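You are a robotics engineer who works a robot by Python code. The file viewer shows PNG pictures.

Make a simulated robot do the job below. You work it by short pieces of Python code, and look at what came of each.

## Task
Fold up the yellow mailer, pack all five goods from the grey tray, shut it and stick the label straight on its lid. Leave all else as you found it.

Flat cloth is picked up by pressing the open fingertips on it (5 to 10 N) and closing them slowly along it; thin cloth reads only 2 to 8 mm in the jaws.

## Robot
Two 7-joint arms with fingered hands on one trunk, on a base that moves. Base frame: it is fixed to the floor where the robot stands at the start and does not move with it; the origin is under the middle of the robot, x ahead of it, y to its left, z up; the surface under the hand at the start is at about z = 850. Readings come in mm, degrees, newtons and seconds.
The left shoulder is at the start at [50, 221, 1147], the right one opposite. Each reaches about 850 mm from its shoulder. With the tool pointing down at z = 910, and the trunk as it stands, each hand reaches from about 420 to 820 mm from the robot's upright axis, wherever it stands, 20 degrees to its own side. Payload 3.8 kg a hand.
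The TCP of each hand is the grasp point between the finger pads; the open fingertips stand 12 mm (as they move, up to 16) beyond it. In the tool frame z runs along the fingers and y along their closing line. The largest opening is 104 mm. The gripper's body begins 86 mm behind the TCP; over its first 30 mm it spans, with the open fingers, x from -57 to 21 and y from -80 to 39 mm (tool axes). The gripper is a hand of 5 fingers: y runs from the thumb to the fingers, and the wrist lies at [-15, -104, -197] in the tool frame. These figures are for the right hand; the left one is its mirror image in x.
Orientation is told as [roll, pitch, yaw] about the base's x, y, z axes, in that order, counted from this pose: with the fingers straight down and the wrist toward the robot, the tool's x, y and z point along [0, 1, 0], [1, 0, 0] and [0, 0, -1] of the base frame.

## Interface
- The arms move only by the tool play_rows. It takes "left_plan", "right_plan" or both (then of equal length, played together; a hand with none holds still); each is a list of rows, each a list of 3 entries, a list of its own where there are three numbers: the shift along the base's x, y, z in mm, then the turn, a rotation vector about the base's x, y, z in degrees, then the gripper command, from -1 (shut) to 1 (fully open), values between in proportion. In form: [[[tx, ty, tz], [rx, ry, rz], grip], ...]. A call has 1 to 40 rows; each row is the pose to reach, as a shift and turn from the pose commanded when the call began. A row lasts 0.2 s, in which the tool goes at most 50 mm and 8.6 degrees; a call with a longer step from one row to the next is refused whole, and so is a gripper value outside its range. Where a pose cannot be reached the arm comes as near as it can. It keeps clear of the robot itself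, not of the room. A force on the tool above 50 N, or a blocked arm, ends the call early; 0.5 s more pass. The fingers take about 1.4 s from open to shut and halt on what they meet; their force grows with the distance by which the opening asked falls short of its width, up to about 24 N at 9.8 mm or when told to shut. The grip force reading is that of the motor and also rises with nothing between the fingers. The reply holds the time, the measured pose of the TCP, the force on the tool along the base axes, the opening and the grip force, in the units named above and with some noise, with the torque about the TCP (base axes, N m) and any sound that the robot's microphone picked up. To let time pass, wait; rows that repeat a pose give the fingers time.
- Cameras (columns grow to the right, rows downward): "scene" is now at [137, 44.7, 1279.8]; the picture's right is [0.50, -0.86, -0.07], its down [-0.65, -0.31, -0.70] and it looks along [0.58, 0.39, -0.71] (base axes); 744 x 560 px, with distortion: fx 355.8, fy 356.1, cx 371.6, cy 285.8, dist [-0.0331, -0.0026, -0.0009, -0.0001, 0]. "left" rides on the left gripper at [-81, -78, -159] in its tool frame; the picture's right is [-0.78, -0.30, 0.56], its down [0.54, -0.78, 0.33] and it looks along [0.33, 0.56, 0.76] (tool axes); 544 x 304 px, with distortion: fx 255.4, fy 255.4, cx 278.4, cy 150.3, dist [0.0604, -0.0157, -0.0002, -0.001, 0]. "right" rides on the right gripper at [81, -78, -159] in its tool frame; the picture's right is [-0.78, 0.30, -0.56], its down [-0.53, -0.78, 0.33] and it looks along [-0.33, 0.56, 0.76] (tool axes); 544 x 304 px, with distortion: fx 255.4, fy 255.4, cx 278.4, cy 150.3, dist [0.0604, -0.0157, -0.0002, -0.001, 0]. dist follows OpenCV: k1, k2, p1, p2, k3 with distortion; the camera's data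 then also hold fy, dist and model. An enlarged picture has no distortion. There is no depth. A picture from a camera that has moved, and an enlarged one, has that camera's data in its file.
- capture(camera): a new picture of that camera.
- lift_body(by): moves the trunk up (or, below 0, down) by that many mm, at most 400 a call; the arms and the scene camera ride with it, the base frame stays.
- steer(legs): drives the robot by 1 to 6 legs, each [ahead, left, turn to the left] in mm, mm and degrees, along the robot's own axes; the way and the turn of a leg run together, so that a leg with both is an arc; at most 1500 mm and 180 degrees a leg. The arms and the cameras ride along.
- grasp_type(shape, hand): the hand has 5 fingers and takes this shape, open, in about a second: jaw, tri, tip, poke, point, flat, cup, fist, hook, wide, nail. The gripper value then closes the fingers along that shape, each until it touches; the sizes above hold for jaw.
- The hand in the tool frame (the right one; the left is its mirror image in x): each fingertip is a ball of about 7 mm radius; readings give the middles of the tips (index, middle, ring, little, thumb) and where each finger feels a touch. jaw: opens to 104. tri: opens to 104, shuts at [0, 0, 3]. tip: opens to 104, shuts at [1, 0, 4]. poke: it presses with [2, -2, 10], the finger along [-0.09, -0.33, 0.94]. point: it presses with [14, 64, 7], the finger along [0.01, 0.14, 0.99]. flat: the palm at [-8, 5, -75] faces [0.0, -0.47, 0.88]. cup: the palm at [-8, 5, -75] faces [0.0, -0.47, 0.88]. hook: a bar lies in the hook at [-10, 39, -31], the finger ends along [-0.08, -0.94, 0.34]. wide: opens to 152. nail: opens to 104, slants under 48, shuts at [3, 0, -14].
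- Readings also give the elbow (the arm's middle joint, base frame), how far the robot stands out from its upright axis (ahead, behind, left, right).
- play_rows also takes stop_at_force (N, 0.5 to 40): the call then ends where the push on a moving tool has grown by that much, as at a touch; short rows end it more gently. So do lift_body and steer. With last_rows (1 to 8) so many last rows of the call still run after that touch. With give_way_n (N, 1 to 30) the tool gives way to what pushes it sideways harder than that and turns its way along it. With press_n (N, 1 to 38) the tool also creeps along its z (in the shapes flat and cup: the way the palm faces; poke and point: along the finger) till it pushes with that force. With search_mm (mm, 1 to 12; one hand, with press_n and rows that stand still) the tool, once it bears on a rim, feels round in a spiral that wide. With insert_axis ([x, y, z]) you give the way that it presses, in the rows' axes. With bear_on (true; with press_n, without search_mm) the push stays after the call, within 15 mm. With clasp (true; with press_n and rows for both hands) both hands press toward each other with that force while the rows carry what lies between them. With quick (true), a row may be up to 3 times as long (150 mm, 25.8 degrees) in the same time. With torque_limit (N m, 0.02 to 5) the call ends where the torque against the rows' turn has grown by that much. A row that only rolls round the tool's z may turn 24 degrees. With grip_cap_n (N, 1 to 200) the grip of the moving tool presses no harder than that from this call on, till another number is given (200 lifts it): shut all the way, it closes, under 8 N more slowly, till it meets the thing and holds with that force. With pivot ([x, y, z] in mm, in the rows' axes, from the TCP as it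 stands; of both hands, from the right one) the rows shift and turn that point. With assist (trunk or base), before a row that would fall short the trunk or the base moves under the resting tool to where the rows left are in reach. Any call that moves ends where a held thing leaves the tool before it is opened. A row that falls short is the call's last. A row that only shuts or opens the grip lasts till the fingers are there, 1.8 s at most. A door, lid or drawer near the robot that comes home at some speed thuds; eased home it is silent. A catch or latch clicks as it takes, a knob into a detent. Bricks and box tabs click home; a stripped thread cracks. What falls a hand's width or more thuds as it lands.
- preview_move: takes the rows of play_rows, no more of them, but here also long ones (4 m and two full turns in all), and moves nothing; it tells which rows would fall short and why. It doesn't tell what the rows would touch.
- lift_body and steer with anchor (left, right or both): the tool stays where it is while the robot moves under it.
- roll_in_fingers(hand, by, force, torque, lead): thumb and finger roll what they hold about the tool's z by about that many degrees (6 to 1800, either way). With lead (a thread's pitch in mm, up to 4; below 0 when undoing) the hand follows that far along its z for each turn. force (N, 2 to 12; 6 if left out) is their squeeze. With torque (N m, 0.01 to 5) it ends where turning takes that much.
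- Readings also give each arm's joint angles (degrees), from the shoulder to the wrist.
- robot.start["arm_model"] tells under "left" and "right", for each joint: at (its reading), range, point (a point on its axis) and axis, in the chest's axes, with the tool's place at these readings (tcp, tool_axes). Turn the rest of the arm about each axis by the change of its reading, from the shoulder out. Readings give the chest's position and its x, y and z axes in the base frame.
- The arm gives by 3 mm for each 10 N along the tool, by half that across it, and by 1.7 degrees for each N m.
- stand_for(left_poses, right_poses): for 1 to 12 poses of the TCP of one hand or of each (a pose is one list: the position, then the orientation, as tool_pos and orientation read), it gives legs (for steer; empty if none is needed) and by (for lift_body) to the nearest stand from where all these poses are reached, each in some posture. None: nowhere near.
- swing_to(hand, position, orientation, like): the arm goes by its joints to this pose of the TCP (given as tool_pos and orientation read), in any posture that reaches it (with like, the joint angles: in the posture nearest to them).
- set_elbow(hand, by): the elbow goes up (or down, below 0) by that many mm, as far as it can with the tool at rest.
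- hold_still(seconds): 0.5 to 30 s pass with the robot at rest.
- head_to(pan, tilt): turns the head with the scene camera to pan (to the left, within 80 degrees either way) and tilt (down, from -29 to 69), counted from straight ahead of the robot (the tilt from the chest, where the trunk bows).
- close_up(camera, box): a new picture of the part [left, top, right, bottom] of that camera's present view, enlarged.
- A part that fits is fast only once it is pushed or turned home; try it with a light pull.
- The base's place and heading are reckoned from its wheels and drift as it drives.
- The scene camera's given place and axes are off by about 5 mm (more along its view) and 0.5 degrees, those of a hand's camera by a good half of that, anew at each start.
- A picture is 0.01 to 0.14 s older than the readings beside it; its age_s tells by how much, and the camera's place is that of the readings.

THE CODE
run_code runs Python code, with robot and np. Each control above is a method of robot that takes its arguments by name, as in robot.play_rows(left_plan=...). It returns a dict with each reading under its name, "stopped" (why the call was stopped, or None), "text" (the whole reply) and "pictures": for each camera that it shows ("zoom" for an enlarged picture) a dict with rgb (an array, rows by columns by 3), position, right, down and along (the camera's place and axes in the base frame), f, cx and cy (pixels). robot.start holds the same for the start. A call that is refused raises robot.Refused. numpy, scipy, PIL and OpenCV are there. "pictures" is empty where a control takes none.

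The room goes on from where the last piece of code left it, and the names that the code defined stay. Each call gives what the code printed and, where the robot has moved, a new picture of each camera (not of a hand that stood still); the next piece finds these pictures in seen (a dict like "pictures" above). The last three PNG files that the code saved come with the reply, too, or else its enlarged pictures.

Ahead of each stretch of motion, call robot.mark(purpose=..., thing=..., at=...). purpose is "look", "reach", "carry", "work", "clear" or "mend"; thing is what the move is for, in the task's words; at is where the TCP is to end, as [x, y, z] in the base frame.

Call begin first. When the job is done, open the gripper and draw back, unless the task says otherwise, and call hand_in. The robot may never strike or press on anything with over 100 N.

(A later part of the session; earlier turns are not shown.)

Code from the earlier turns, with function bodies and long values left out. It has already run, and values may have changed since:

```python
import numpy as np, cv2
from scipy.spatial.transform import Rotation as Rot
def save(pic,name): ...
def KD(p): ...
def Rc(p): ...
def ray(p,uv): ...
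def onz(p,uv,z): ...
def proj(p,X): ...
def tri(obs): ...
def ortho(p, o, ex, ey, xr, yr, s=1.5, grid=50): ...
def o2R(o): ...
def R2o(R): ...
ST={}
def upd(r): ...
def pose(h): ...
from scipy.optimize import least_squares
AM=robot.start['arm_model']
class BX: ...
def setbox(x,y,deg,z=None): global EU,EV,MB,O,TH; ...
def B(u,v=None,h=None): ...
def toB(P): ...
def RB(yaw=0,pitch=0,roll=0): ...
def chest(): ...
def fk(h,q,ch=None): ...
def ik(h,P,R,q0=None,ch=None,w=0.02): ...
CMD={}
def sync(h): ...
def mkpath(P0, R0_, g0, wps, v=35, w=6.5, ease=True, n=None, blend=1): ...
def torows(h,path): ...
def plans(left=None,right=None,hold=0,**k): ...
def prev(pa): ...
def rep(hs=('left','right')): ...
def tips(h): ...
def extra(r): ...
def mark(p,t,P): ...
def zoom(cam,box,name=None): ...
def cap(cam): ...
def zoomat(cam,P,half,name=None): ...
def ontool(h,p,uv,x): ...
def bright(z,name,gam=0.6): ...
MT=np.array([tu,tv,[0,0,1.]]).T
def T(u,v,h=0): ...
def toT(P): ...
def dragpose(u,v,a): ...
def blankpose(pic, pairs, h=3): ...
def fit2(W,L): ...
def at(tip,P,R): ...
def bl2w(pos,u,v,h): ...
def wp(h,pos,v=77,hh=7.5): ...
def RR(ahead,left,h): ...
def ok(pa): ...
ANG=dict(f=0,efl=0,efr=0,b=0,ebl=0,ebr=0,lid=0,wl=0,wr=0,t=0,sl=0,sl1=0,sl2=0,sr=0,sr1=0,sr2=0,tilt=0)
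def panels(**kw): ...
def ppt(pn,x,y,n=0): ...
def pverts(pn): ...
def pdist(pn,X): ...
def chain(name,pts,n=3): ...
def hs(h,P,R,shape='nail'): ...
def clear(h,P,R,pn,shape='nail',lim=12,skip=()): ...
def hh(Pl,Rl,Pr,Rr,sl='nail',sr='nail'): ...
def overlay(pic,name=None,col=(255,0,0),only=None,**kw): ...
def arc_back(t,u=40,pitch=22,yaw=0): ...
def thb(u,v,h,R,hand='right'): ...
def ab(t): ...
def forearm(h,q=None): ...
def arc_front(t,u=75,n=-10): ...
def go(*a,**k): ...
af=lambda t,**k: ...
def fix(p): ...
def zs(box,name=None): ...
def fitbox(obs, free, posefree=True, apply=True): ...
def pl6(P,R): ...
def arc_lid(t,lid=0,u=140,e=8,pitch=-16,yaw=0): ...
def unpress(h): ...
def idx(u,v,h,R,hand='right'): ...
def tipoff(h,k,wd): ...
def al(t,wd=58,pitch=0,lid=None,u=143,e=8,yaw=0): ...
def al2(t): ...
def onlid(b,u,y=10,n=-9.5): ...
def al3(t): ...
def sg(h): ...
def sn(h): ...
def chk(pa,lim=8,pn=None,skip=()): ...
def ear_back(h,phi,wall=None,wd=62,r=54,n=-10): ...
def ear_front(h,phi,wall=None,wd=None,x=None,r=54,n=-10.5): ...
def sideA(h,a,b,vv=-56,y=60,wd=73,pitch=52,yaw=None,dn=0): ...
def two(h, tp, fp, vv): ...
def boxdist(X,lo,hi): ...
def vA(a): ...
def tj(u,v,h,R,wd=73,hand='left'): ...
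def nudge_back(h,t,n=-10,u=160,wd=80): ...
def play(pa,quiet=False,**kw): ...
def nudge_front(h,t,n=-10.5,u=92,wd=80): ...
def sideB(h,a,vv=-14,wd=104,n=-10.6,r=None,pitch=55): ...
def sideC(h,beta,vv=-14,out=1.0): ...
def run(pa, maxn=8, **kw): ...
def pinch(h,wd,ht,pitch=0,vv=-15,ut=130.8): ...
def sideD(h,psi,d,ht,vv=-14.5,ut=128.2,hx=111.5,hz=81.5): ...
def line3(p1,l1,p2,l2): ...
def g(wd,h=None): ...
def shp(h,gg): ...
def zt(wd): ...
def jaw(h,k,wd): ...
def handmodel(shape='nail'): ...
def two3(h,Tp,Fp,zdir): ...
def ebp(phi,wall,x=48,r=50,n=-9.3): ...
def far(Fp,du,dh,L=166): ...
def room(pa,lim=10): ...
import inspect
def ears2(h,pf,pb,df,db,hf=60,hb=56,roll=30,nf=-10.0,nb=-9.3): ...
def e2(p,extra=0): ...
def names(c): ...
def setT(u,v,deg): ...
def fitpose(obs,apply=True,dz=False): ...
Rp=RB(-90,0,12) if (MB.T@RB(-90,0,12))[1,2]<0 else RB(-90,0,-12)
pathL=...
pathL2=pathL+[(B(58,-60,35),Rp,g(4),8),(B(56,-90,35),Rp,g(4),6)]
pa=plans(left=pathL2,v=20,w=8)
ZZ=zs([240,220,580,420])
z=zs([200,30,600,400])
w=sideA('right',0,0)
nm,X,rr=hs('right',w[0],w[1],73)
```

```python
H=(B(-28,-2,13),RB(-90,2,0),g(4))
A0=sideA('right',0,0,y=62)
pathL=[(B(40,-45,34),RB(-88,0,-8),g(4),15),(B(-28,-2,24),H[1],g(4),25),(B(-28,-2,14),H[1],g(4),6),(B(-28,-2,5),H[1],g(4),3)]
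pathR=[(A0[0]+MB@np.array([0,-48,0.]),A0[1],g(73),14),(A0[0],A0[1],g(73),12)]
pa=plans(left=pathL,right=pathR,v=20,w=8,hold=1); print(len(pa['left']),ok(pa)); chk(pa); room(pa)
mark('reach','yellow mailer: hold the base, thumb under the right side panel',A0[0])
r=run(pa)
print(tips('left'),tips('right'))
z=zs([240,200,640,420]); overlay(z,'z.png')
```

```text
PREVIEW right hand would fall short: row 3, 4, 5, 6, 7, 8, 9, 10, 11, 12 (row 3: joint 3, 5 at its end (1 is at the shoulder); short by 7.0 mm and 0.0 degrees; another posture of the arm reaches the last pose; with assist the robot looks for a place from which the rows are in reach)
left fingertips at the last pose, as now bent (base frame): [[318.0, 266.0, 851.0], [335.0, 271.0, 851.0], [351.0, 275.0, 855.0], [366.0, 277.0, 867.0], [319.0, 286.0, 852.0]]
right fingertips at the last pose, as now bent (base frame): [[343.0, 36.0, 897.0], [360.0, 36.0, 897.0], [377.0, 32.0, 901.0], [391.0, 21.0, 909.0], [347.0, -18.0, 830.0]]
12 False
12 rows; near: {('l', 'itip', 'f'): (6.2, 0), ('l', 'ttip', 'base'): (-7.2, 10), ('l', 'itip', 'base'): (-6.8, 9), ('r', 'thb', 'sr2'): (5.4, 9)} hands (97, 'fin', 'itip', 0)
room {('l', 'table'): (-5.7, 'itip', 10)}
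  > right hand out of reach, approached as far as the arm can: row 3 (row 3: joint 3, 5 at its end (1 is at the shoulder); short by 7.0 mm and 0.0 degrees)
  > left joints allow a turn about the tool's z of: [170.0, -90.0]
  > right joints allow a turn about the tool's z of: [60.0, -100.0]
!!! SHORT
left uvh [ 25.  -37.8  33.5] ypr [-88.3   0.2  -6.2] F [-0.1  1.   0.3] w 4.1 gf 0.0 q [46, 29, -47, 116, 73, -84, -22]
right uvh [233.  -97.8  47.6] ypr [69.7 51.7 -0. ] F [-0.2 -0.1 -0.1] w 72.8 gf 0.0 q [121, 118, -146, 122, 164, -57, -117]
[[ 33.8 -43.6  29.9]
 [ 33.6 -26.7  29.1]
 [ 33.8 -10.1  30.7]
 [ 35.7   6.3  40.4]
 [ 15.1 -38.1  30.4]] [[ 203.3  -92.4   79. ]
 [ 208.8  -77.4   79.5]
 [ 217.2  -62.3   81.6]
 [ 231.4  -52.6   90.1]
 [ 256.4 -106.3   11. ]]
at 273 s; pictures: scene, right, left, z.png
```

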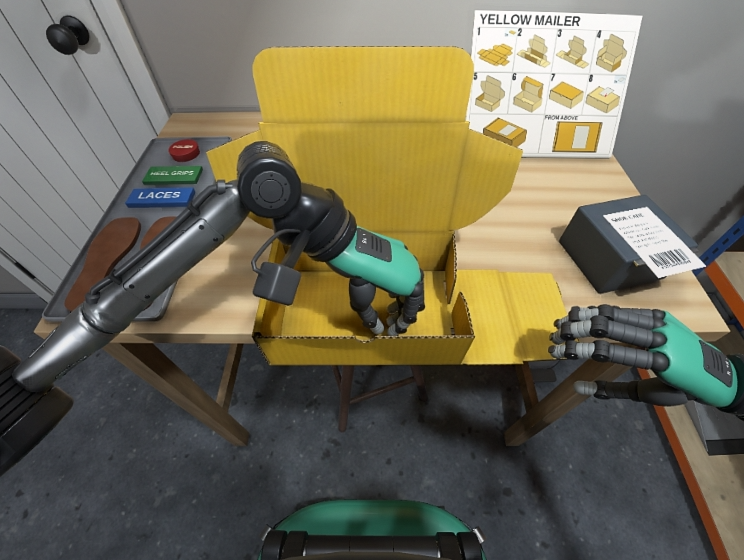

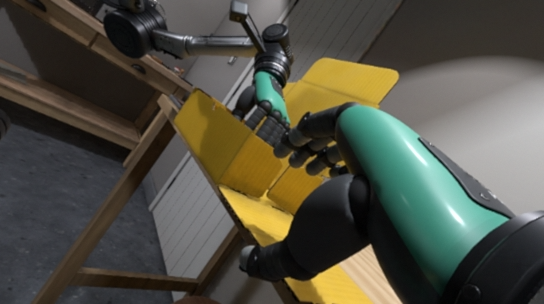

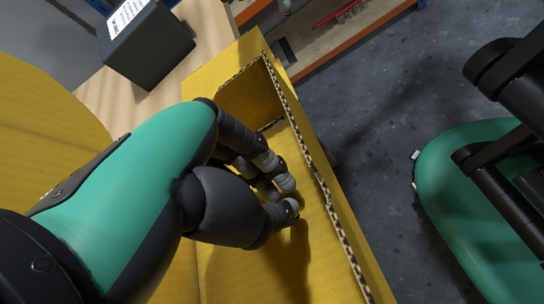

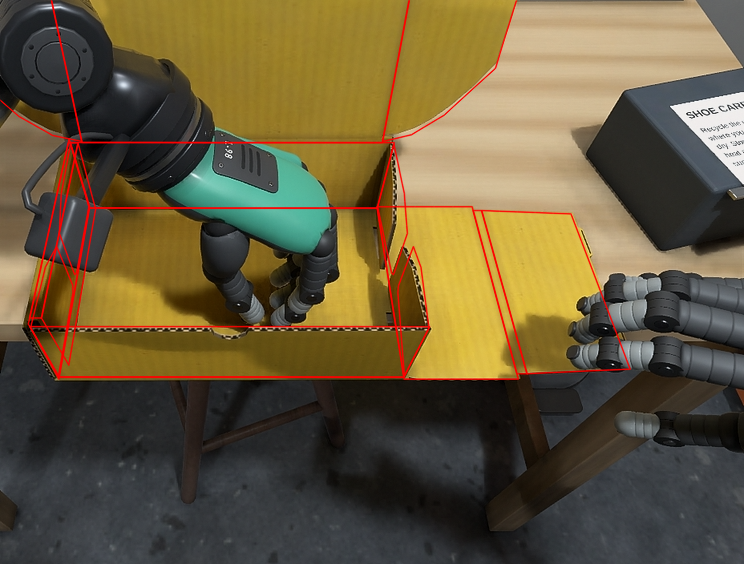

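```python
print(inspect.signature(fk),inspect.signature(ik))
am=robot.start['arm_model']['right']
print(type(am), am.keys() if isinstance(am,dict) else len(am))
import json; print(json.dumps(am)[:1500])
print(ST['right_elbow'],toT(np.array(ST['right_elbow'])),ST['right_joint angles'])
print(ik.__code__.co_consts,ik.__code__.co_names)
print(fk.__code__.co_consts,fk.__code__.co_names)
```

```text
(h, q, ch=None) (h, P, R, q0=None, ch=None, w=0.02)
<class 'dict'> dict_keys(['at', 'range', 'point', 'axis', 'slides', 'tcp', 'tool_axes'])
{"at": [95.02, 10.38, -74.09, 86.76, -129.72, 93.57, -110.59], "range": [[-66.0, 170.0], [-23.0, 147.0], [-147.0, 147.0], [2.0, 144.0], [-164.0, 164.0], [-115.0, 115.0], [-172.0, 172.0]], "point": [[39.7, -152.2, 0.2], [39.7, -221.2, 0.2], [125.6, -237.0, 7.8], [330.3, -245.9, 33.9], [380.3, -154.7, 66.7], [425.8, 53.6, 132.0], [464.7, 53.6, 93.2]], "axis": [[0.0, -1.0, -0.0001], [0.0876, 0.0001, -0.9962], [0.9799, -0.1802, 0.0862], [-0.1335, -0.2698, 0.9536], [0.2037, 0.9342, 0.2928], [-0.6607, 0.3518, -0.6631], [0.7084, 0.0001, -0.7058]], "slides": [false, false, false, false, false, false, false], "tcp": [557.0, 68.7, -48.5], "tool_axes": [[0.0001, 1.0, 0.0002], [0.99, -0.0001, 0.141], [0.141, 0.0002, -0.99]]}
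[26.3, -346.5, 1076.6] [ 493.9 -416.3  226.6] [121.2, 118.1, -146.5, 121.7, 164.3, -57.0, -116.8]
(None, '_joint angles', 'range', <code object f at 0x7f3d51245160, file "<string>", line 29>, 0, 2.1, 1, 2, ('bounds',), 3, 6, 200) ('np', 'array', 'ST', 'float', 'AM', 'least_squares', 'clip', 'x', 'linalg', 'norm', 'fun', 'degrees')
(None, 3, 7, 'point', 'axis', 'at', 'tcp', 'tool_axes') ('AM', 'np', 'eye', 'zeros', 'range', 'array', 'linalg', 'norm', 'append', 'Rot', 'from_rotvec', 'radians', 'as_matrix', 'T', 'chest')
at 273 s; pictures: none, as the robot has not moved
```

```python
o_=fk('right',ST['right_joint angles']); print([np.shape(a) for a in o_]); print(o_[0],pose('right')[0])
o_=ik('right',*pose('right')); print(o_)
rng=np.array(AM['right']['range'])
def family(h,P,R,n=60,seed=0):
    rg=np.array(AM[h]['range']); rs=np.random.RandomState(seed); out=[]
    for i in range(n):
        q0=rg[:,0]+(rg[:,1]-rg[:,0])*(0.1+0.8*rs.rand(7))
        o=ik(h,P,R,q0=q0,w=0.002)
        if o[1]<2 and o[2]<1: out.append(np.array(o[0]))
    return out
try:
    F_=family('right',A0[0],A0[1],40)
    for q in sorted(F_,key=lambda q:(np.sign(q[5]),q[1])): print(q.round(),np.minimum(q-rng[:,0],rng[:,1]-q).min().round())
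except Exception as e: print(e)
```

```text
[(3,), (3, 3), (7, 3)]
[297.1   2.7 899.4] [298.4   0.8 897.6]
(array([ 120.9,  119.4, -145. ,  122.4,  162. ,  -56.9, -114.5]), np.float64(3.4036499715622988), np.float64(1.2082693423014024))
[   4.   -2.   42.  107.   96. -113.  -76.] 2.0
[   4.   -2.   42.  107.   96. -113.  -76.] 2.0
[   4.   -2.   42.  107.   96. -113.  -76.] 2.0
[ -5.  11.  32. 107. 107. -99. -79.] 16.0
[ -7.  13.  31. 107. 109. -97. -80.] 18.0
[ -9.  16.  29. 107. 112. -94. -81.] 21.0
[-12.  23.  25. 107. 118. -87. -84.] 28.0
[-14.  27.  23. 107. 121. -84. -86.] 31.0
[ -31.   93.   -8.  107. -162.  -61. -144.] 2.0
[ -31.   93.   -8.  107. -162.  -61. -144.] 2.0
[ -31.   93.   -8.  107. -162.  -61. -144.] 2.0
[ -31.   93.   -8.  107. -162.  -61. -144.] 2.0
[ -31.   93.   -8.  107. -162.  -61. -144.] 2.0
[ -31.   93.   -8.  107. -162.  -61. -144.] 2.0
[ -31.   93.   -8.  107. -162.  -61. -144.] 2.0
[-25.  53.  13. 107. -33.  66.  77.] 37.0
[-34.  76.   6. 107.  -5.  59.  55.] 32.0
[-42.  86.   7. 107.   9.  60.  44.] 24.0
[-54.  89.  18. 107.  12.  60.  41.] 12.0
[ 59.  90. -96. 107.  14.  60.  40.] 37.0
[ 37.  90. -74. 107.  14.  60.  40.] 37.0
[ 36.  90. -73. 107.  14.  60.  40.] 37.0
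[ 35.  90. -72. 107.  14.  60.  40.] 37.0
[ 35.  90. -72. 107.  14.  60.  40.] 37.0
[ 34.  90. -71. 107.  14.  60.  40.] 37.0
[ 29.  90. -66. 107.  14.  60.  40.] 37.0
[ 27.  90. -64. 107.  14.  60.  40.] 37.0
[ 26.  90. -63. 107.  14.  60.  40.] 37.0
[ 23.  90. -60. 107.  14.  60.  40.] 37.0
[ 11.  91. -48. 107.  14.  60.  40.] 37.0
at 273 s; pictures: none, as the robot has not moved
```

```python
qn=np.array(ST['right_joint angles'])
def swingpath(h,qa,qb,n=13):
    return [fk(h,qa+(qb-qa)*s) for s in np.linspace(0,1,n)]
Ppre=A0[0]+MB@np.array([0,-48,0.])
for q0 in ([-12,23,25,107,118,-87,-84],[-25,45,18,112,135,-70,-95],[-35,60,15,118,155,-60,-110]):
    o=ik('right',Ppre,A0[1],q0=np.array(q0,float),w=0.02); qb=o[0]; print('target',qb.round(),round(o[1],1),round(o[2],1))
    for P_,R_,J in swingpath('right',qn,qb,9): print('   ',toT(P_).round(),(MT.T@R_[:,2]).round(1),'elbow',toT(J[3]).round())
```

```text
target [-21.  20.  30. 114. 119. -89. -85.] 0.0 0.0
    [227. -64.  49.] [-0.7  0.3 -0.6] elbow [ 493. -417.  231.]
    [240. -70.  49.] [-0.6  0.1 -0.8] elbow [ 516. -368.  280.]
    [214. -69.  52.] [-0.5 -0.  -0.9] elbow [ 521. -305.  294.]
    [164. -69.  58.] [-0.5 -0.1 -0.9] elbow [ 512. -248.  270.]
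    [111. -70.  74.] [-0.6 -0.2 -0.8] elbow [ 491. -217.  218.]
    [ 78. -61.  96.] [-0.7 -0.2 -0.7] elbow [ 462. -221.  153.]
    [ 86. -41. 105.] [-0.8 -0.1 -0.6] elbow [ 427. -262.   93.]
    [143. -27.  79.] [-0.8  0.1 -0.6] elbow [ 387. -334.   56.]
    [238. -62.  16.] [-0.8  0.2 -0.6] elbow [ 342. -424.   54.]
target [-33.  40.  24. 114. 137. -73. -98.] 0.0 0.0
    [227. -64.  49.] [-0.7  0.3 -0.6] elbow [ 493. -417.  231.]
    [248. -70.  43.] [-0.6  0.1 -0.8] elbow [ 513. -382.  280.]
    [232. -70.  40.] [-0.5  0.  -0.8] elbow [ 521. -330.  299.]
    [191. -69.  40.] [-0.5 -0.1 -0.8] elbow [ 519. -283.  285.]
    [143. -70.  46.] [-0.6 -0.1 -0.8] elbow [ 509. -255.  245.]
    [110. -67.  58.] [-0.7 -0.1 -0.7] elbow [ 494. -257.  193.]
    [109. -54.  65.] [-0.8 -0.1 -0.6] elbow [ 474. -292.  145.]
    [152. -44.  51.] [-0.8  0.1 -0.6] elbow [ 452. -356.  117.]
    [238. -62.  16.] [-0.8  0.2 -0.6] elbow [ 425. -435.  121.]
target [ -43.   56.   22.  114.  154.  -65. -112.] 0.0 0.0
    [227. -64.  49.] [-0.7  0.3 -0.6] elbow [ 493. -417.  231.]
    [255. -71.  40.] [-0.6  0.2 -0.8] elbow [ 510. -392.  281.]
    [249. -70.  36.] [-0.6  0.1 -0.8] elbow [ 519. -350.  306.]
    [217. -69.  33.] [-0.6 -0.  -0.8] elbow [ 521. -308.  302.]
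    [176. -69.  32.] [-0.6 -0.1 -0.8] elbow [ 518. -281.  274.]
    [144. -68.  37.] [-0.7 -0.1 -0.7] elbow [ 511. -278.  234.]
    [138. -61.  41.] [-0.8 -0.  -0.6] elbow [ 501. -304.  196.]
    [169. -53.  35.] [-0.8  0.1 -0.6] elbow [ 490. -354.  176.]
    [238. -62.  16.] [-0.8  0.2 -0.6] elbow [ 476. -417.  183.]
at 273 s; pictures: none, as the robot has not moved
```

```python
def ikm(h,P,R,q0,mg=6):
    rg=np.array(AM[h]['range']); lo,hi=rg[:,0]+mg,rg[:,1]-mg
    def f(q):
        p_,r2,_=fk(h,q); return np.r_[p_-P,np.degrees(Rot.from_matrix(r2@R.T).as_rotvec())*3,0.01*(q-q0)]
    s=least_squares(f,np.clip(q0,lo+.1,hi-.1),bounds=(lo,hi)); return s.x,np.linalg.norm(s.fun[:3]),np.linalg.norm(s.fun[3:6])/3
tp=B(266,-56,-22)
for yaw in (40,55,72,90):
  for pitch in (40,52,65):
    for roll in (-20,0,20,40):
        R_=RB(yaw,pitch,roll); P_=at(jaw('right','t',73),tp,R_)
        q,e1,e2_=ikm('right',P_,R_,qn)
        q2,e3,e4=ikm('right',P_+MB@np.array([0,-45,0.]),R_,qn)
        if e1<1.5 and e2_<.7 and e3<1.5 and e4<.7: print(yaw,pitch,roll,q.round(),q2.round(),clear('right',P_,R_,panels(),shape=73,lim=10))
```

```text
72 40 40 [ 42.  66. -59.  82. 158. -87. -85.] [ 28.  72. -50.  92. 158. -84. -87.] {('thb', 'sr2'): 5.3}
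90 40 20 [ 55.  72. -75.  90. 158. -83. -99.] [  45.   79.  -69.   99.  158.  -79. -102.] {('thb', 'sr2'): 1.8}
90 40 40 [  63.   58.  -84.   74.  158. -100.  -89.] [ 61.  66. -85.  86. 158. -95. -91.] {('thb', 'sr2'): 0.6}
90 52 40 [  51.   54.  -67.   68.  158. -109.  -91.] [  43.   61.  -63.   79.  158. -105.  -93.] {('thb', 'sr2'): 5.9}
at 273 s; pictures: none, as the robot has not moved
```

```python
sync('right'); sync('left')
def pv(pa):
    r=robot.preview_move(**{h+'_plan':torows(h,p[:40]) for h,p in pa.items()}); return r['text'].split('\n')[0][:230]
for via,(y_,p_,r3) in [((240,-50,80),(80,45,20)),((225,-50,110),(80,45,25)),((215,-50,130),(85,45,30)),((200,-50,130),(72,52,0))]:
    Rv=RB(y_,p_,r3); Pv=B(*via)
    path=[(Pv,Rv,g(73)),(A0[0]+MB@np.array([36,0,45.]),A0[1],g(73)),(A0[0]+MB@np.array([36,0,0.]),A0[1],g(73)),A0[:3]]
    pa=plans(right=path,v=20,w=7); print(via,len(pa['right']),pv(pa)); room(pa)
    print('   first leg',pv(plans(right=path[:1],v=20,w=7)))
    F_=[q for q in family('right',Pv,Rv,25) if q[5]<0 and q[4]>0]
    for q in sorted(F_,key=lambda q:q[0])[::2]: print('     ',q.round(),toT(fk('right',q)[2][3]).round())
```

```text
(240, -50, 80) 14 right hand would fall short: row 2, 3, 4, 5, 6, 7, 8, 9, 10, 11, 12, 13, 14 (row 2: joint 3, 5 at its end (1 is at the shoulder); short by 6.0 mm and 3.0 degrees; another posture of the arm reaches the last pose; with assist the r
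room {('r', 'label'): (5.1, 'palm', 4)}
   first leg right hand would fall short: row 2, 3, 4, 5, 6 (row 2: joint 3, 5 at its end (1 is at the shoulder); short by 5.0 mm and 2.0 degrees; another posture of the arm reaches the last pose; with assist the robot looks for a place from w
      [  6.  40.  11. 100. 127. -99. -64.] [ 419. -292.   81.]
      [   8.   33.   15.  100.  121. -104.  -60.] [ 394. -286.   62.]
      [  12.   23.   21.  100.  114. -113.  -55.] [ 350. -269.   40.]
(225, -50, 110) 16 right hand would fall short: row 3, 4, 5, 6, 7, 8, 9, 10, 11, 12, 13, 14, 15, 16 (row 3: joint 3, 5 at its end (1 is at the shoulder); short by 13.0 mm and 6.0 degrees; another posture of the arm reaches the last pose; with assist
room {}
   first leg right hand would fall short: row 3, 4, 5, 6, 7 (row 3: joint 3, 5 at its end (1 is at the shoulder); short by 7.0 mm and 3.0 degrees; another posture of the arm reaches the last pose; with assist the robot looks for a place from w
      [  11.   40.    8.  101.  129. -100.  -56.] [ 419. -273.   83.]
      [  12.   35.   11.  101.  125. -104.  -53.] [ 399. -268.   69.]
      [  16.   23.   18.  101.  117. -113.  -47.] [ 351. -251.   43.]
      [  16.   23.   18.  101.  117. -113.  -47.] [ 351. -251.   43.]
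(215, -50, 130) 18 right hand would fall short: row 3, 4, 5, 6, 7, 8, 9, 10, 11, 12, 13, 14, 15, 16, 17, 18 (row 3: joint 3, 5 at its end (1 is at the shoulder); short by 8.0 mm and 4.0 degrees; another posture of the arm reaches the last pose; with
room {}
   first leg right hand would fall short: row 3, 4, 5, 6, 7, 8 (row 3: joint 3, 5 at its end (1 is at the shoulder); short by 7.0 mm and 3.0 degrees; another posture of the arm reaches the last pose; with assist the robot looks for a place fro
      [  20.   37.    3.   97.  130. -107.  -50.] [ 405. -236.   82.]
      [  20.   36.    4.   97.  129. -108.  -49.] [ 400. -235.   78.]
      [  21.   28.    9.   97.  124. -113.  -44.] [ 370. -227.   61.]
      [  21.   28.    9.   97.  124. -113.  -44.] [ 370. -227.   61.]
(200, -50, 130) 16 right hand would fall short: row 9, 10, 11, 12, 13, 14, 15, 16 (row 9: joint 3, 5 at its end (1 is at the shoulder); short by 9.0 mm and 0.0 degrees; another posture of the arm reaches the last pose; with assist the robot looks fo
room {}
   first leg every row is in reach
      [-16.  35.  26. 126. 125. -71. -69.] [ 406. -385.   79.]
      [ -7.  20.  29. 126. 114. -84. -61.] [ 341. -361.   35.]
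      [  11.   -7.   40.  126.   96. -113.  -54.] [ 209. -276.   12.]
      [  11.   -7.   40.  126.   96. -113.  -54.] [ 209. -276.   12.]
      [  11.   -7.   40.  126.   96. -113.  -54.] [ 209. -276.   12.]
at 273 s; pictures: scene
```

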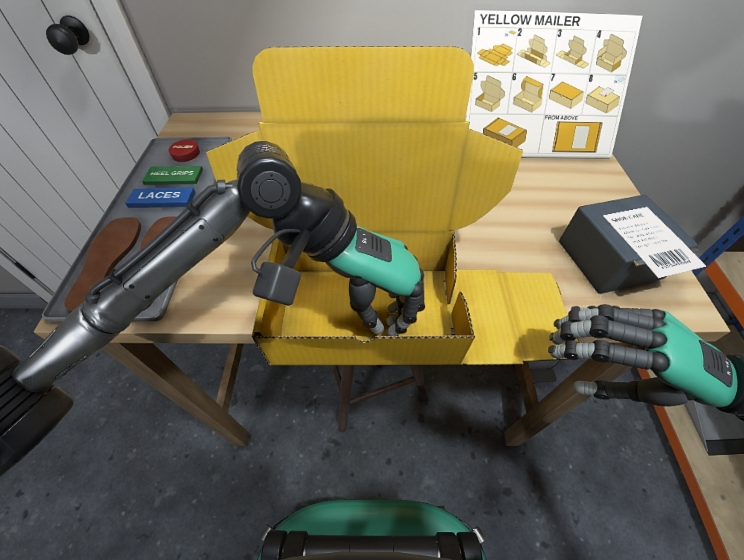

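```python
def swingchk(h,qa,qb,wd=73,other=None,n=17):
    best={}; hm=999
    Pl_,Rl_=other if other else pose('left' if h=='right' else 'right')
    pth=[]
    for P_,R_,J in swingpath(h,qa,qb,n):
        pth.append((P_,R_,g(wd)))
        for k,v_ in clear(h,P_,R_,panels(),shape=wd,lim=70).items(): best[k[1]]=min(best.get(k[1],999),v_)
        hm=min(hm,(hh(Pl_,Rl_,P_,R_,4,wd) if h=='right' else hh(P_,R_,Pl_,Rl_,wd,4))[0])
    return best,hm,pth
H=(B(-28,-2,13),RB(-90,2,0),g(4))
for end in [(240,-96,15),(260,-110,65),(280,-120,70),(280,-120,110),(260,-140,60),(300,-110,40)]:
    Pe=B(*end); o=ikm('right',Pe,A0[1],np.array([-15,20,28,110,116,-88,-84.]))
    b,hm,pth=swingchk('right',qn,o[0],other=H[:2]); X=np.array([toB(p[0]) for p in pth])
    print(end,o[0].round(),round(o[1],1),'min',sorted([(v,k) for k,v in b.items()])[:3],'hands',hm,'umin',X[:,0].min().round(),'vmin',X[:,1].min().round()); room({'right':pth},lim=40)
```

```text
(240, -96, 15) [-20.  18.  31. 114. 118. -91. -85.] 0.0 min [(-6.8, 'f'), (-4.1, 'efr'), (4.0, 'sr2')] hands 77 umin 77.0 vmin -105.0
room {('r', 'disp'): (29.2, 'palm', 13), ('r', 'label'): (-1.0, 'palm', 14), ('r', 'table'): (31.0, 'ttip', 15)}
(260, -110, 65) [-22.  20.  38. 119. 123. -92. -78.] 0.0 min [(9.9, 'f'), (11.3, 'efr'), (31.7, 'sr2')] hands 106 umin 83.0 vmin -115.0
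room {('r', 'label'): (37.1, 'palm', 14)}
(280, -120, 70) [-23.  21.  41. 118. 125. -95. -78.] 0.0 min [(13.4, 'f'), (14.8, 'efr'), (31.7, 'sr2')] hands 110 umin 93.0 vmin -120.0
room {}
(280, -120, 110) [-22.  22.  45. 122. 128. -94. -71.] 0.0 min [(27.2, 'f'), (28.2, 'efr'), (31.7, 'sr2')] hands 118 umin 93.0 vmin -120.0
room {}
(260, -140, 60) [-27.  17.  41. 122. 124. -95. -80.] 0.0 min [(23.6, 'f'), (24.3, 'efr'), (31.7, 'sr2')] hands 112 umin 77.0 vmin -140.0
room {}
(300, -110, 40) [-20.  23.  39. 110. 124. -97. -82.] 0.0 min [(16.1, 'efr'), (22.9, 'f'), (25.0, 'sr2')] hands 99 umin 113.0 vmin -110.0
room {('r', 'label'): (20.8, 'palm', 14)}
at 273 s; pictures: none, as the robot has not moved
```

```python
p=cap('scene')
for uv in [(640,372),(680,440),(735,520)]:
    print(uv,[toT(onz(p,uv,z_)).round()[:2].tolist() for z_ in (50,150,300,500)])
pl=cap('left'); bright(pl,'l.png')
z=zoom('scene',[600,150,744,560]); bright(z,'z.png')
```

```text
(640, 372) [[995.0, 280.0], [914.0, 238.0], [793.0, 176.0], [631.0, 93.0]]
(680, 440) [[1031.0, 39.0], [947.0, 17.0], [822.0, -16.0], [654.0, -59.0]]
(735, 520) [[1099.0, -198.0], [1009.0, -200.0], [875.0, -204.0], [697.0, -208.0]]
at 273 s; pictures: l.png, z.png
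```

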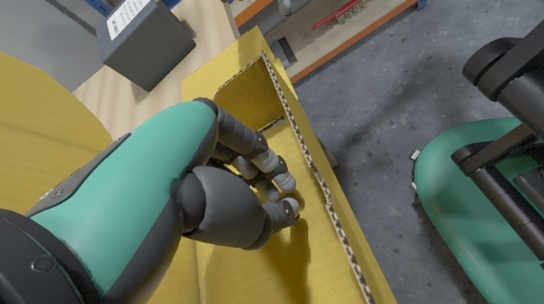

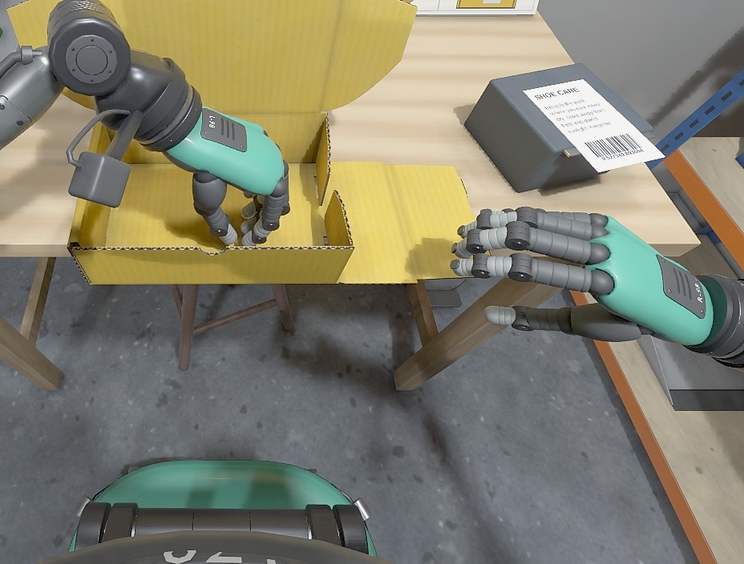

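```python
pathL=[(B(-28,-2,24),H[1],g(4),25),(B(-28,-2,14),H[1],g(4),6),(B(-28,-2,5.5),H[1],g(4),3)]
pa=plans(left=pathL,v=20,w=8,hold=1); assert ok(pa)
mark('work','yellow mailer: hold the base down',pathL[-1][0])
r=run(pa); print(tips('left'))
Pe=B(290,-132,75); qb=ikm('right',Pe,A0[1],np.array([-15,20,28,110,116,-88,-84.]))[0]
b,hm,pth=swingchk('right',np.array(ST['right_joint angles']),qb); print(qb.round(),sorted([(v,k) for k,v in b.items()])[:3],hm)
mark('mend','right arm: lower the elbow to reach under the side panel',Pe)
r=robot.swing_to(hand='right',position=[float(a) for a in Pe],orientation=[float(a) for a in R2o(A0[1])],like=[float(a) for a in qb])
upd(r); print(r['stopped']); sync('right'); rep()
```

```text
> left_touch: [-, -, -, -, [-2.9, -13.2, 12.0]]
  > left joints allow a turn about the tool's z of: [160.0, -110.0]
left uvh [-28.1  -0.3  15.2] ypr [-90.    1.8   0.4] F [-4.1 -1.6 20.7] w 5.4 gf 0.0 q [42, 37, -42, 115, 76, -79, -36]
[[-19.4  -5.9  11.1]
 [-19.1  11.   12.4]
 [-18.5  27.3  15.8]
 [-16.5  42.4  27.4]
 [-37.9   0.   11.8]]
[-24.  21.  44. 118. 127. -97. -77.] [(19.9, 'f'), (21.2, 'efr'), (33.0, 'sr2')] 115
None
left uvh [-28.   -0.4  15.7] ypr [-90.    2.    0.4] F [-3.  -1.5 22.8] w 2.2 gf 0.1 q [42, 37, -42, 115, 76, -79, -36]
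right uvh [ 289.7 -131.9   74.8] ypr [72.3 52.2 -0.2] F [-0.1  0.1 -0.6] w 72.8 gf 0.0 q [-36, 32, 41, 118, 138, -86, -87]
at 282 s; pictures: scene, right, left
```

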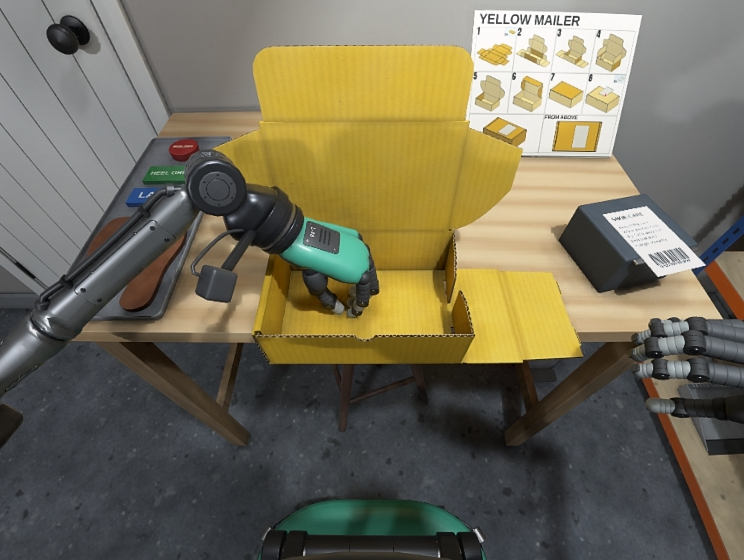

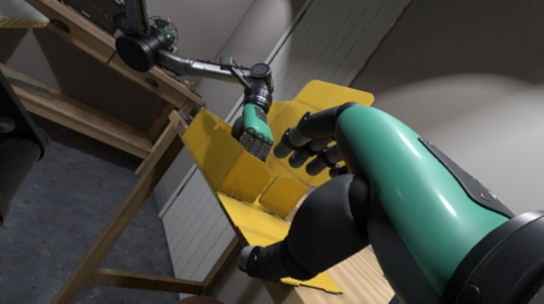

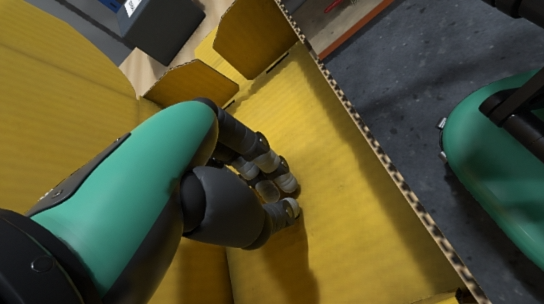

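```python
ZZ=zs([240,220,600,420]); overlay(ZZ,'z.png')
A0=sideA('right',0,0,y=62)
appr=[(A0[0]+MB@np.array([4,-46,0.]),A0[1],g(73),22),(A0[0],A0[1],g(73),14)]
AB=[(5,2,62),(10,6,62),(20,15,62),(35,28,58.5),(50,42,54.7),(65,57,51),(77,74,47.5),(83,88,45),(84,98,43.5)]
lift=[sideA('right',a,b,y=y)[:3]+(v_,) for (a,b,y),v_ in zip(AB,[10,12,15,18,18,18,15,10,8])]
pa=plans(right=appr+lift,v=15,w=8); print(len(pa['right']),ok(pa)); room(pa,lim=25); chk({'right':pa['right'][:8]})
for (a,b,y) in AB[4:]:
    w=sideA('right',a,b,y=y); print(a,b,clear('right',w[0],w[1],w[3],shape=73,lim=14),hh(*pose('left'),w[0],w[1],4,73))
```

```text
30 True
room {('r', 'table'): (16.6, 'ttip', 8), ('r', 'label'): (22.5, 'palm', 9)}
8 rows; near: {('r', 'thb', 'sr2'): (5.4, 7)} hands (188, 'fin', 'itip', 7)
50 42 {('ttip', 'sr2'): 2.6} (140, 'fin', 'itip')
65 57 {('ttip', 'sr2'): 2.8} (109, 'palm', 'itip')
77 74 {('ttip', 'sr2'): 2.9} (77, 'palm', 'itip')
83 88 {('ttip', 'sr2'): 3.0, ('thb', 'sr2'): 13.5} (57, 'palm', 'itip')
84 98 {('ttip', 'sr2'): 3.0, ('thb', 'sr2'): 9.7} (49, 'palm', 'itip')
at 282 s; pictures: scene, z.png
```

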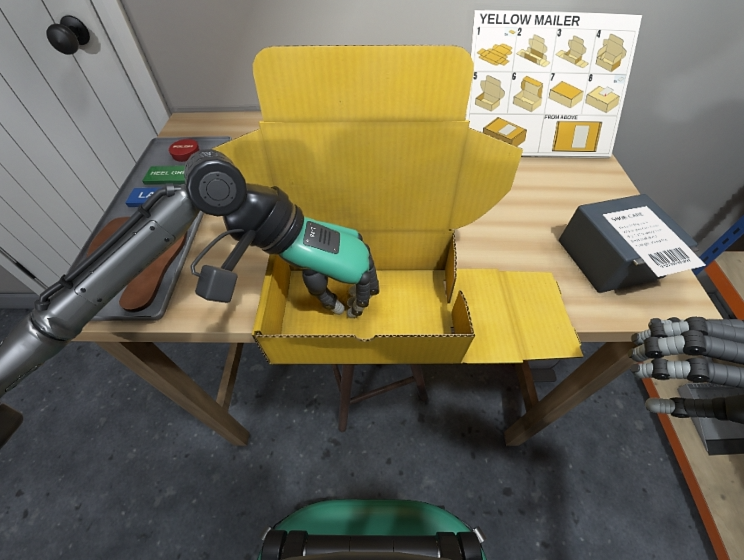

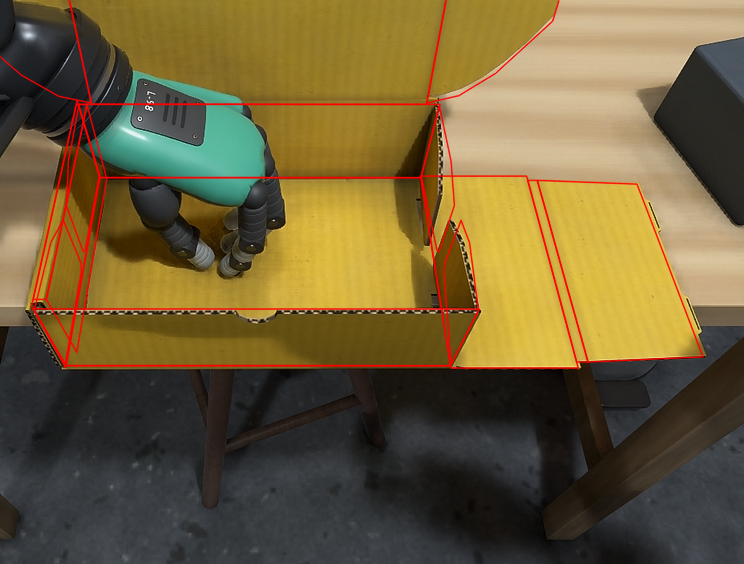

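```python
ANG.update(efr=92,ebr=95)
pa=plans(right=appr+lift[:6],v=15,w=8); N=len(pa['right'])
P_,R_=CMD['left']; pa['left']=[(P_+np.array([0,0,2.5*min(1,(i+1)/4)]),R_,g(4)) for i in range(N)]
assert ok(pa)
mark('work','yellow mailer: raise the right side wall',lift[5][0])
r=run(pa); print(tips('right')[4])
z=zs([330,130,600,390]); overlay(z,'z.png',sr=65,sr1=28.5,sr2=28.5)
```

```text
> left_touch: [-, -, -, -, [-2.7, -12.8, 12.8]]
  > right_touch: [-, -, -, -, [1.5, -40.3, 8.4]]
  > left joints allow a turn about the tool's z of: [150.0, -110.0]
  > right joints allow a turn about the tool's z of: [30.0, -150.0]
right uvh [108.3 -52.7 165.1] ypr [82.8 51.8  0.1] F [ 1.2 -0.   0.5] w 70.1 gf 0.0 q [-2, 49, 6, 130, 129, -58, -65]
left uvh [-26.4   0.4  15.3] ypr [-90.    1.9   0.4] F [-3.1  1.4 17.1] w 3.5 gf 0.0 q [42, 37, -42, 115, 75, -79, -36]
[133.8 -55.  129.3]
at 287 s; pictures: scene, right, z.png
```

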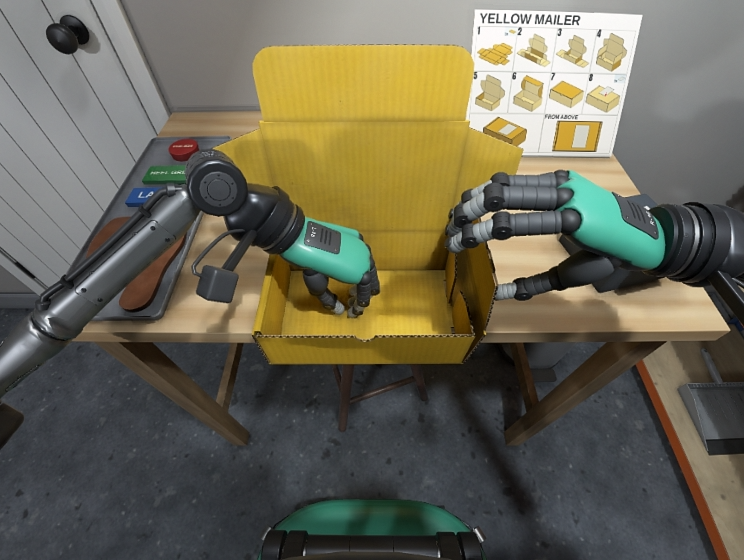

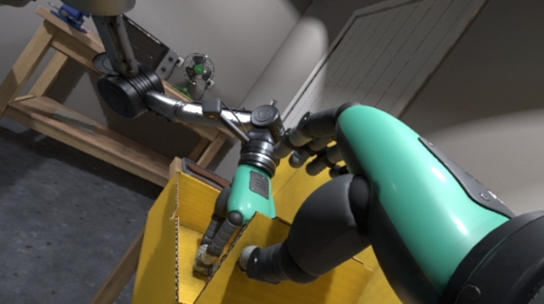

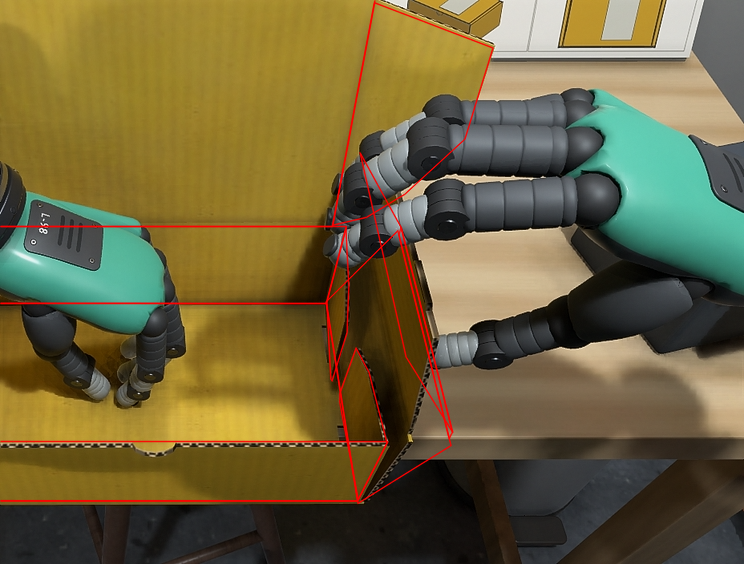

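```python
Z1=zs([430,230,540,380]); bright(Z1,'z0.png')
print(tips('right'))
for a,b in [(80,25),(78,28)]:
    pn=panels(sr=a,sr1=b/2,sr2=b/2)
    print(a,b,[np.ravel(proj(Z1,B(ppt(pn[k],x_,y_,0))))[:2].round().tolist() for k,x_,y_ in [('sr',-76,0),('sr',-76,78.5),('sr2',-72,0),('sr2',-68.5,72.5)]])
```

```text
[[ 78.2 -54.2 196.6]
 [ 80.2 -38.3 197. ]
 [ 84.9 -21.7 199.1]
 [ 96.5  -9.  207.6]
 [133.8 -55.  129.3]]
80 25 [[277.0, 498.0], [379.0, 386.0], [382.0, 362.0], [378.0, 207.0]]
78 28 [[277.0, 498.0], [388.0, 387.0], [391.0, 363.0], [383.0, 209.0]]
at 287 s; pictures: z0.png
```

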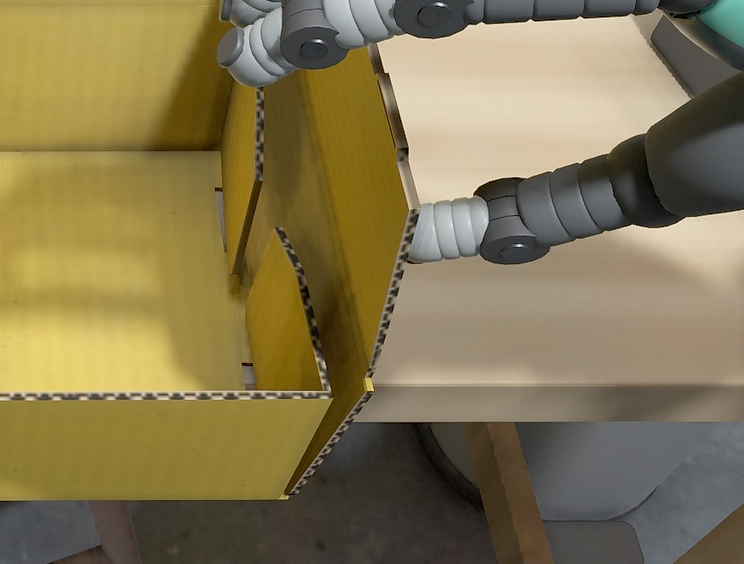

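```python
ws=[sideA('right',a,b,y=y,yaw=86)[:3] for a,b,y in [(88,16,44),(90,26,43.5),(90,40,43)]]
for w in ws: print(toB(w[0]+w[1]@jaw('right','t',73)).round(1))
pa=plans(right=ws,v=8,w=6); assert ok(pa)
mark('work','yellow mailer: curl the right inner wall over',ws[-1][0])
r=run(pa); print(tips('right')[4])
Z1=zs([400,220,520,380]); bright(Z1,'z0.png'); overlay(Z1,'z.png',sr=90,sr1=20,sr2=20)
```

```text
[120.1 -56.  133.1]
[107.3 -56.  131.4]
[ 96.6 -56.  127.1]
  > left_touch: [-, -, -, -, [-2.2, -14.2, 11.7]]
  > right_touch: [-, -, -, -, [4.2, -49.8, 11.5]]
  > right joints allow a turn about the tool's z of: [30.0, -160.0]
right uvh [ 74.1 -56.  162.4] ypr [86.  51.4 -0.3] F [ 3.2 -0.1  1.1] w 72.0 gf 0.0 q [6, 48, -4, 130, 125, -56, -63]
[ 99.6 -57.4 124.3]
at 289 s; pictures: scene, right, z0.png, z.png
```

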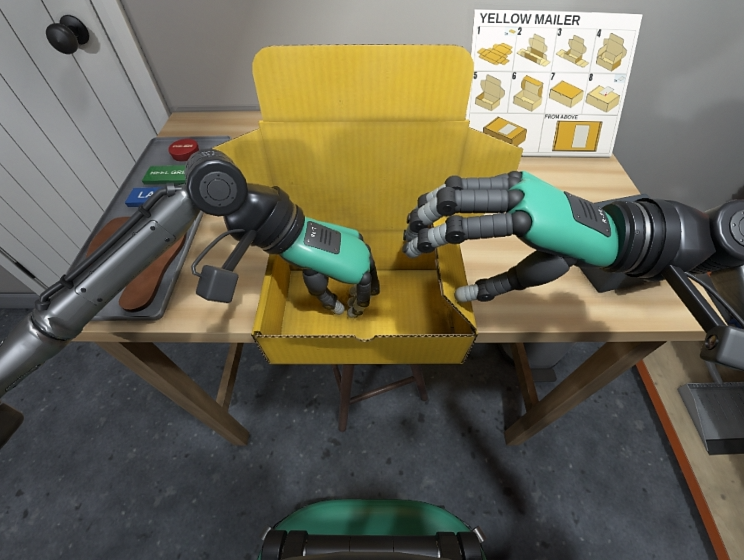

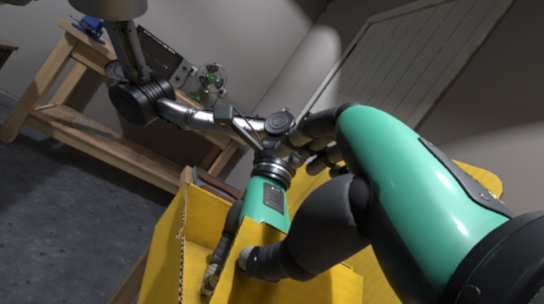

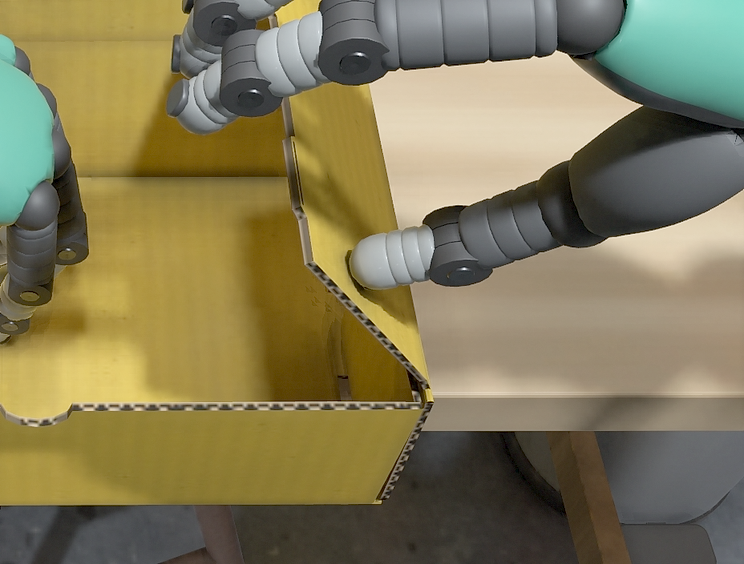

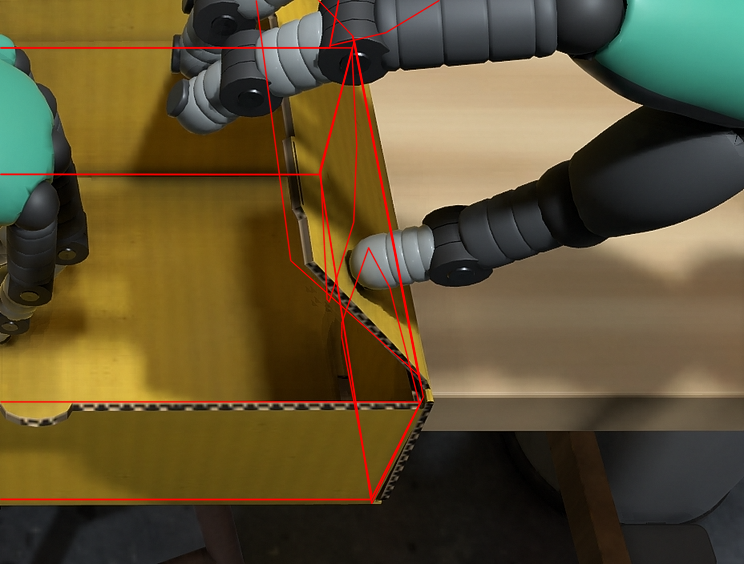

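```python
def onp(beta,d,n,hx=None,hz=None):
    hx=np.interp(beta,[-45,0,30,52],[113,115,116,117.5]) if hx is None else hx
    hz=np.interp(beta,[-45,0,30,52],[82,85,86.5,87.5]) if hz is None else hz
    t=np.radians(beta); return np.array([hx-d*np.cos(t)+n*np.sin(t),hz+d*np.sin(t)+n*np.cos(t)])
def dirp(p): return np.array([-np.cos(np.radians(p)),np.sin(np.radians(p))])
def pnb(beta): b=90-beta; return panels(sr=90,sr1=b/2,sr2=b/2)
seqs=[]
tp=onp(46,42,8.6); seqs.append((46,tp,tp+62*dirp(56),-56))
tp=onp(41,41,8.6); seqs.append((41,tp,tp+34*dirp(57),-56))
tp=onp(40,40.5,8.6); seqs.append((40,tp,tp+20.5*dirp(56),-56))
fp=onp(37,60,8.8); seqs.append((37,fp-20.5*dirp(26),fp,-55))
fp=onp(31,60,8.8); seqs.append((31,fp-60*dirp(23),fp,-44))
fp=onp(20,59,8.8); seqs.append((20,fp-84*dirp(26),fp,-32))
fp=onp(6,57.5,8.8); seqs.append((6,np.array([131.5,58]),fp,-30))
fp=onp(-5,56.5,8.8); seqs.append((-5,np.array([129,51]),fp,-30))
WS=[]
for be,tp,fp,vv in seqs:
    w=two('right',tuple(tp),tuple(fp),vv); WS.append(w[:3])
    print(be,tp.round(1),fp.round(1),toB(w[0]).round(),round((w[2]+1)*52),clear('right',w[0],w[1],pnb(be),shape=(w[2]+1)*52,lim=9),hh(*pose('left'),w[0],w[1],4,(w[2]+1)*52)[0])
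pa=plans(right=WS,v=8,w=6); print(len(pa['right']),ok(pa)); print([round((p[2]+1)*52) for p in pa['right']])
```

```text
46 [ 94.1 123.4] [ 59.4 174.8] [ 79. -56. 151.] 47 {('ttip', 'sr2'): 1.7} 78
41 [ 91.4 120.4] [ 72.9 148.9] [ 84. -56. 136.] 19 {('ttip', 'sr2'): 1.5} 72
40 [ 91.2 119.6] [ 79.7 136.6] [ 87. -56. 130.] 5 {('ttip', 'sr2'): 1.5, ('itip', 'sr2'): 6.2} 72
37 [ 92.3 121. ] [ 73.9 130. ] [ 84. -55. 128.] 5 {('ttip', 'sr2'): 5.3, ('itip', 'sr2'): 0.5} 63
31 [124.4 101.5] [ 69.2 125. ] [ 98. -44. 116.] 45 {('itip', 'sr2'): 0.2} 55
20 [138.7  77.6] [ 63.2 114.4] [102. -32.  98.] 69 {('itip', 'sr2'): -0.0} 44
6 [131.5  58. ] [ 58.9 100.1] [ 96. -30.  81.] 69 {('ttip', 'efr'): 6.6, ('ttip', 'sr'): 5.0, ('itip', 'sr2'): -0.3} 38
-5 [129  51] [57.7 88.5] [ 94. -30.  72.] 65 {('ttip', 'efr'): 4.1, ('ttip', 'sr'): 2.5, ('itip', 'sr2'): -0.5} 34
21 True
[69, 57, 43, 30, 16, 5, 5, 5, 5, 5, 6, 20, 34, 47, 55, 64, 69, 69, 69, 66, 65]
at 289 s; pictures: scene
```

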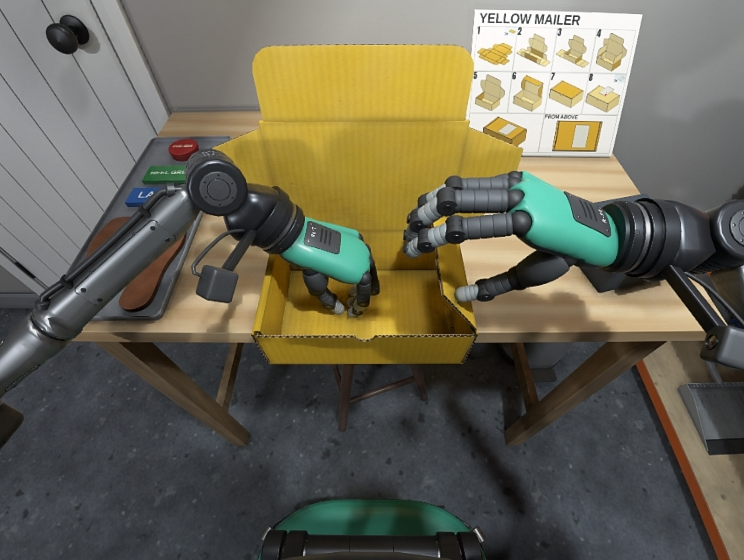

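```python
pa=plans(right=[w+(5,) for w in WS[:3]]+[WS[3]],v=8,w=7); print([round((p[2]+1)*52) for p in pa['right']]); assert ok(pa)
mark('work','yellow mailer: curl the right inner wall over',WS[3][0])
r=run(pa); print(tips('right'))
Z1=zs([390,220,520,380]); bright(Z1,'z0.png'); overlay(Z1,'z.png',sr=90,sr1=26,sr2=27)
```

```text
[70, 63, 55, 46, 38, 29, 20, 12, 5, 5, 5, 5, 5, 5]
  > left_touch: [-, -, -, -, [-3.5, -13.0, 12.0]]
  > right_touch: [[9.6, 9.5, 11.0], -, -, -, -]
  > right joints allow a turn about the tool's z of: [30.0, -160.0]
right uvh [ 85.4 -54.4 129.2] ypr [89.8 25.7 -0. ] F [1. 0. 3.] w 7.9 gf 0.2 q [27, 58, -19, 130, 110, -63, -45]
[[ 76.  -60.6 130.7]
 [ 74.6 -43.3 131.5]
 [ 76.8 -27.1 133.3]
 [ 80.6 -11.3 145.8]
 [ 91.5 -54.7 123.5]]
at 292 s; pictures: scene, right, z0.png, z.png
```

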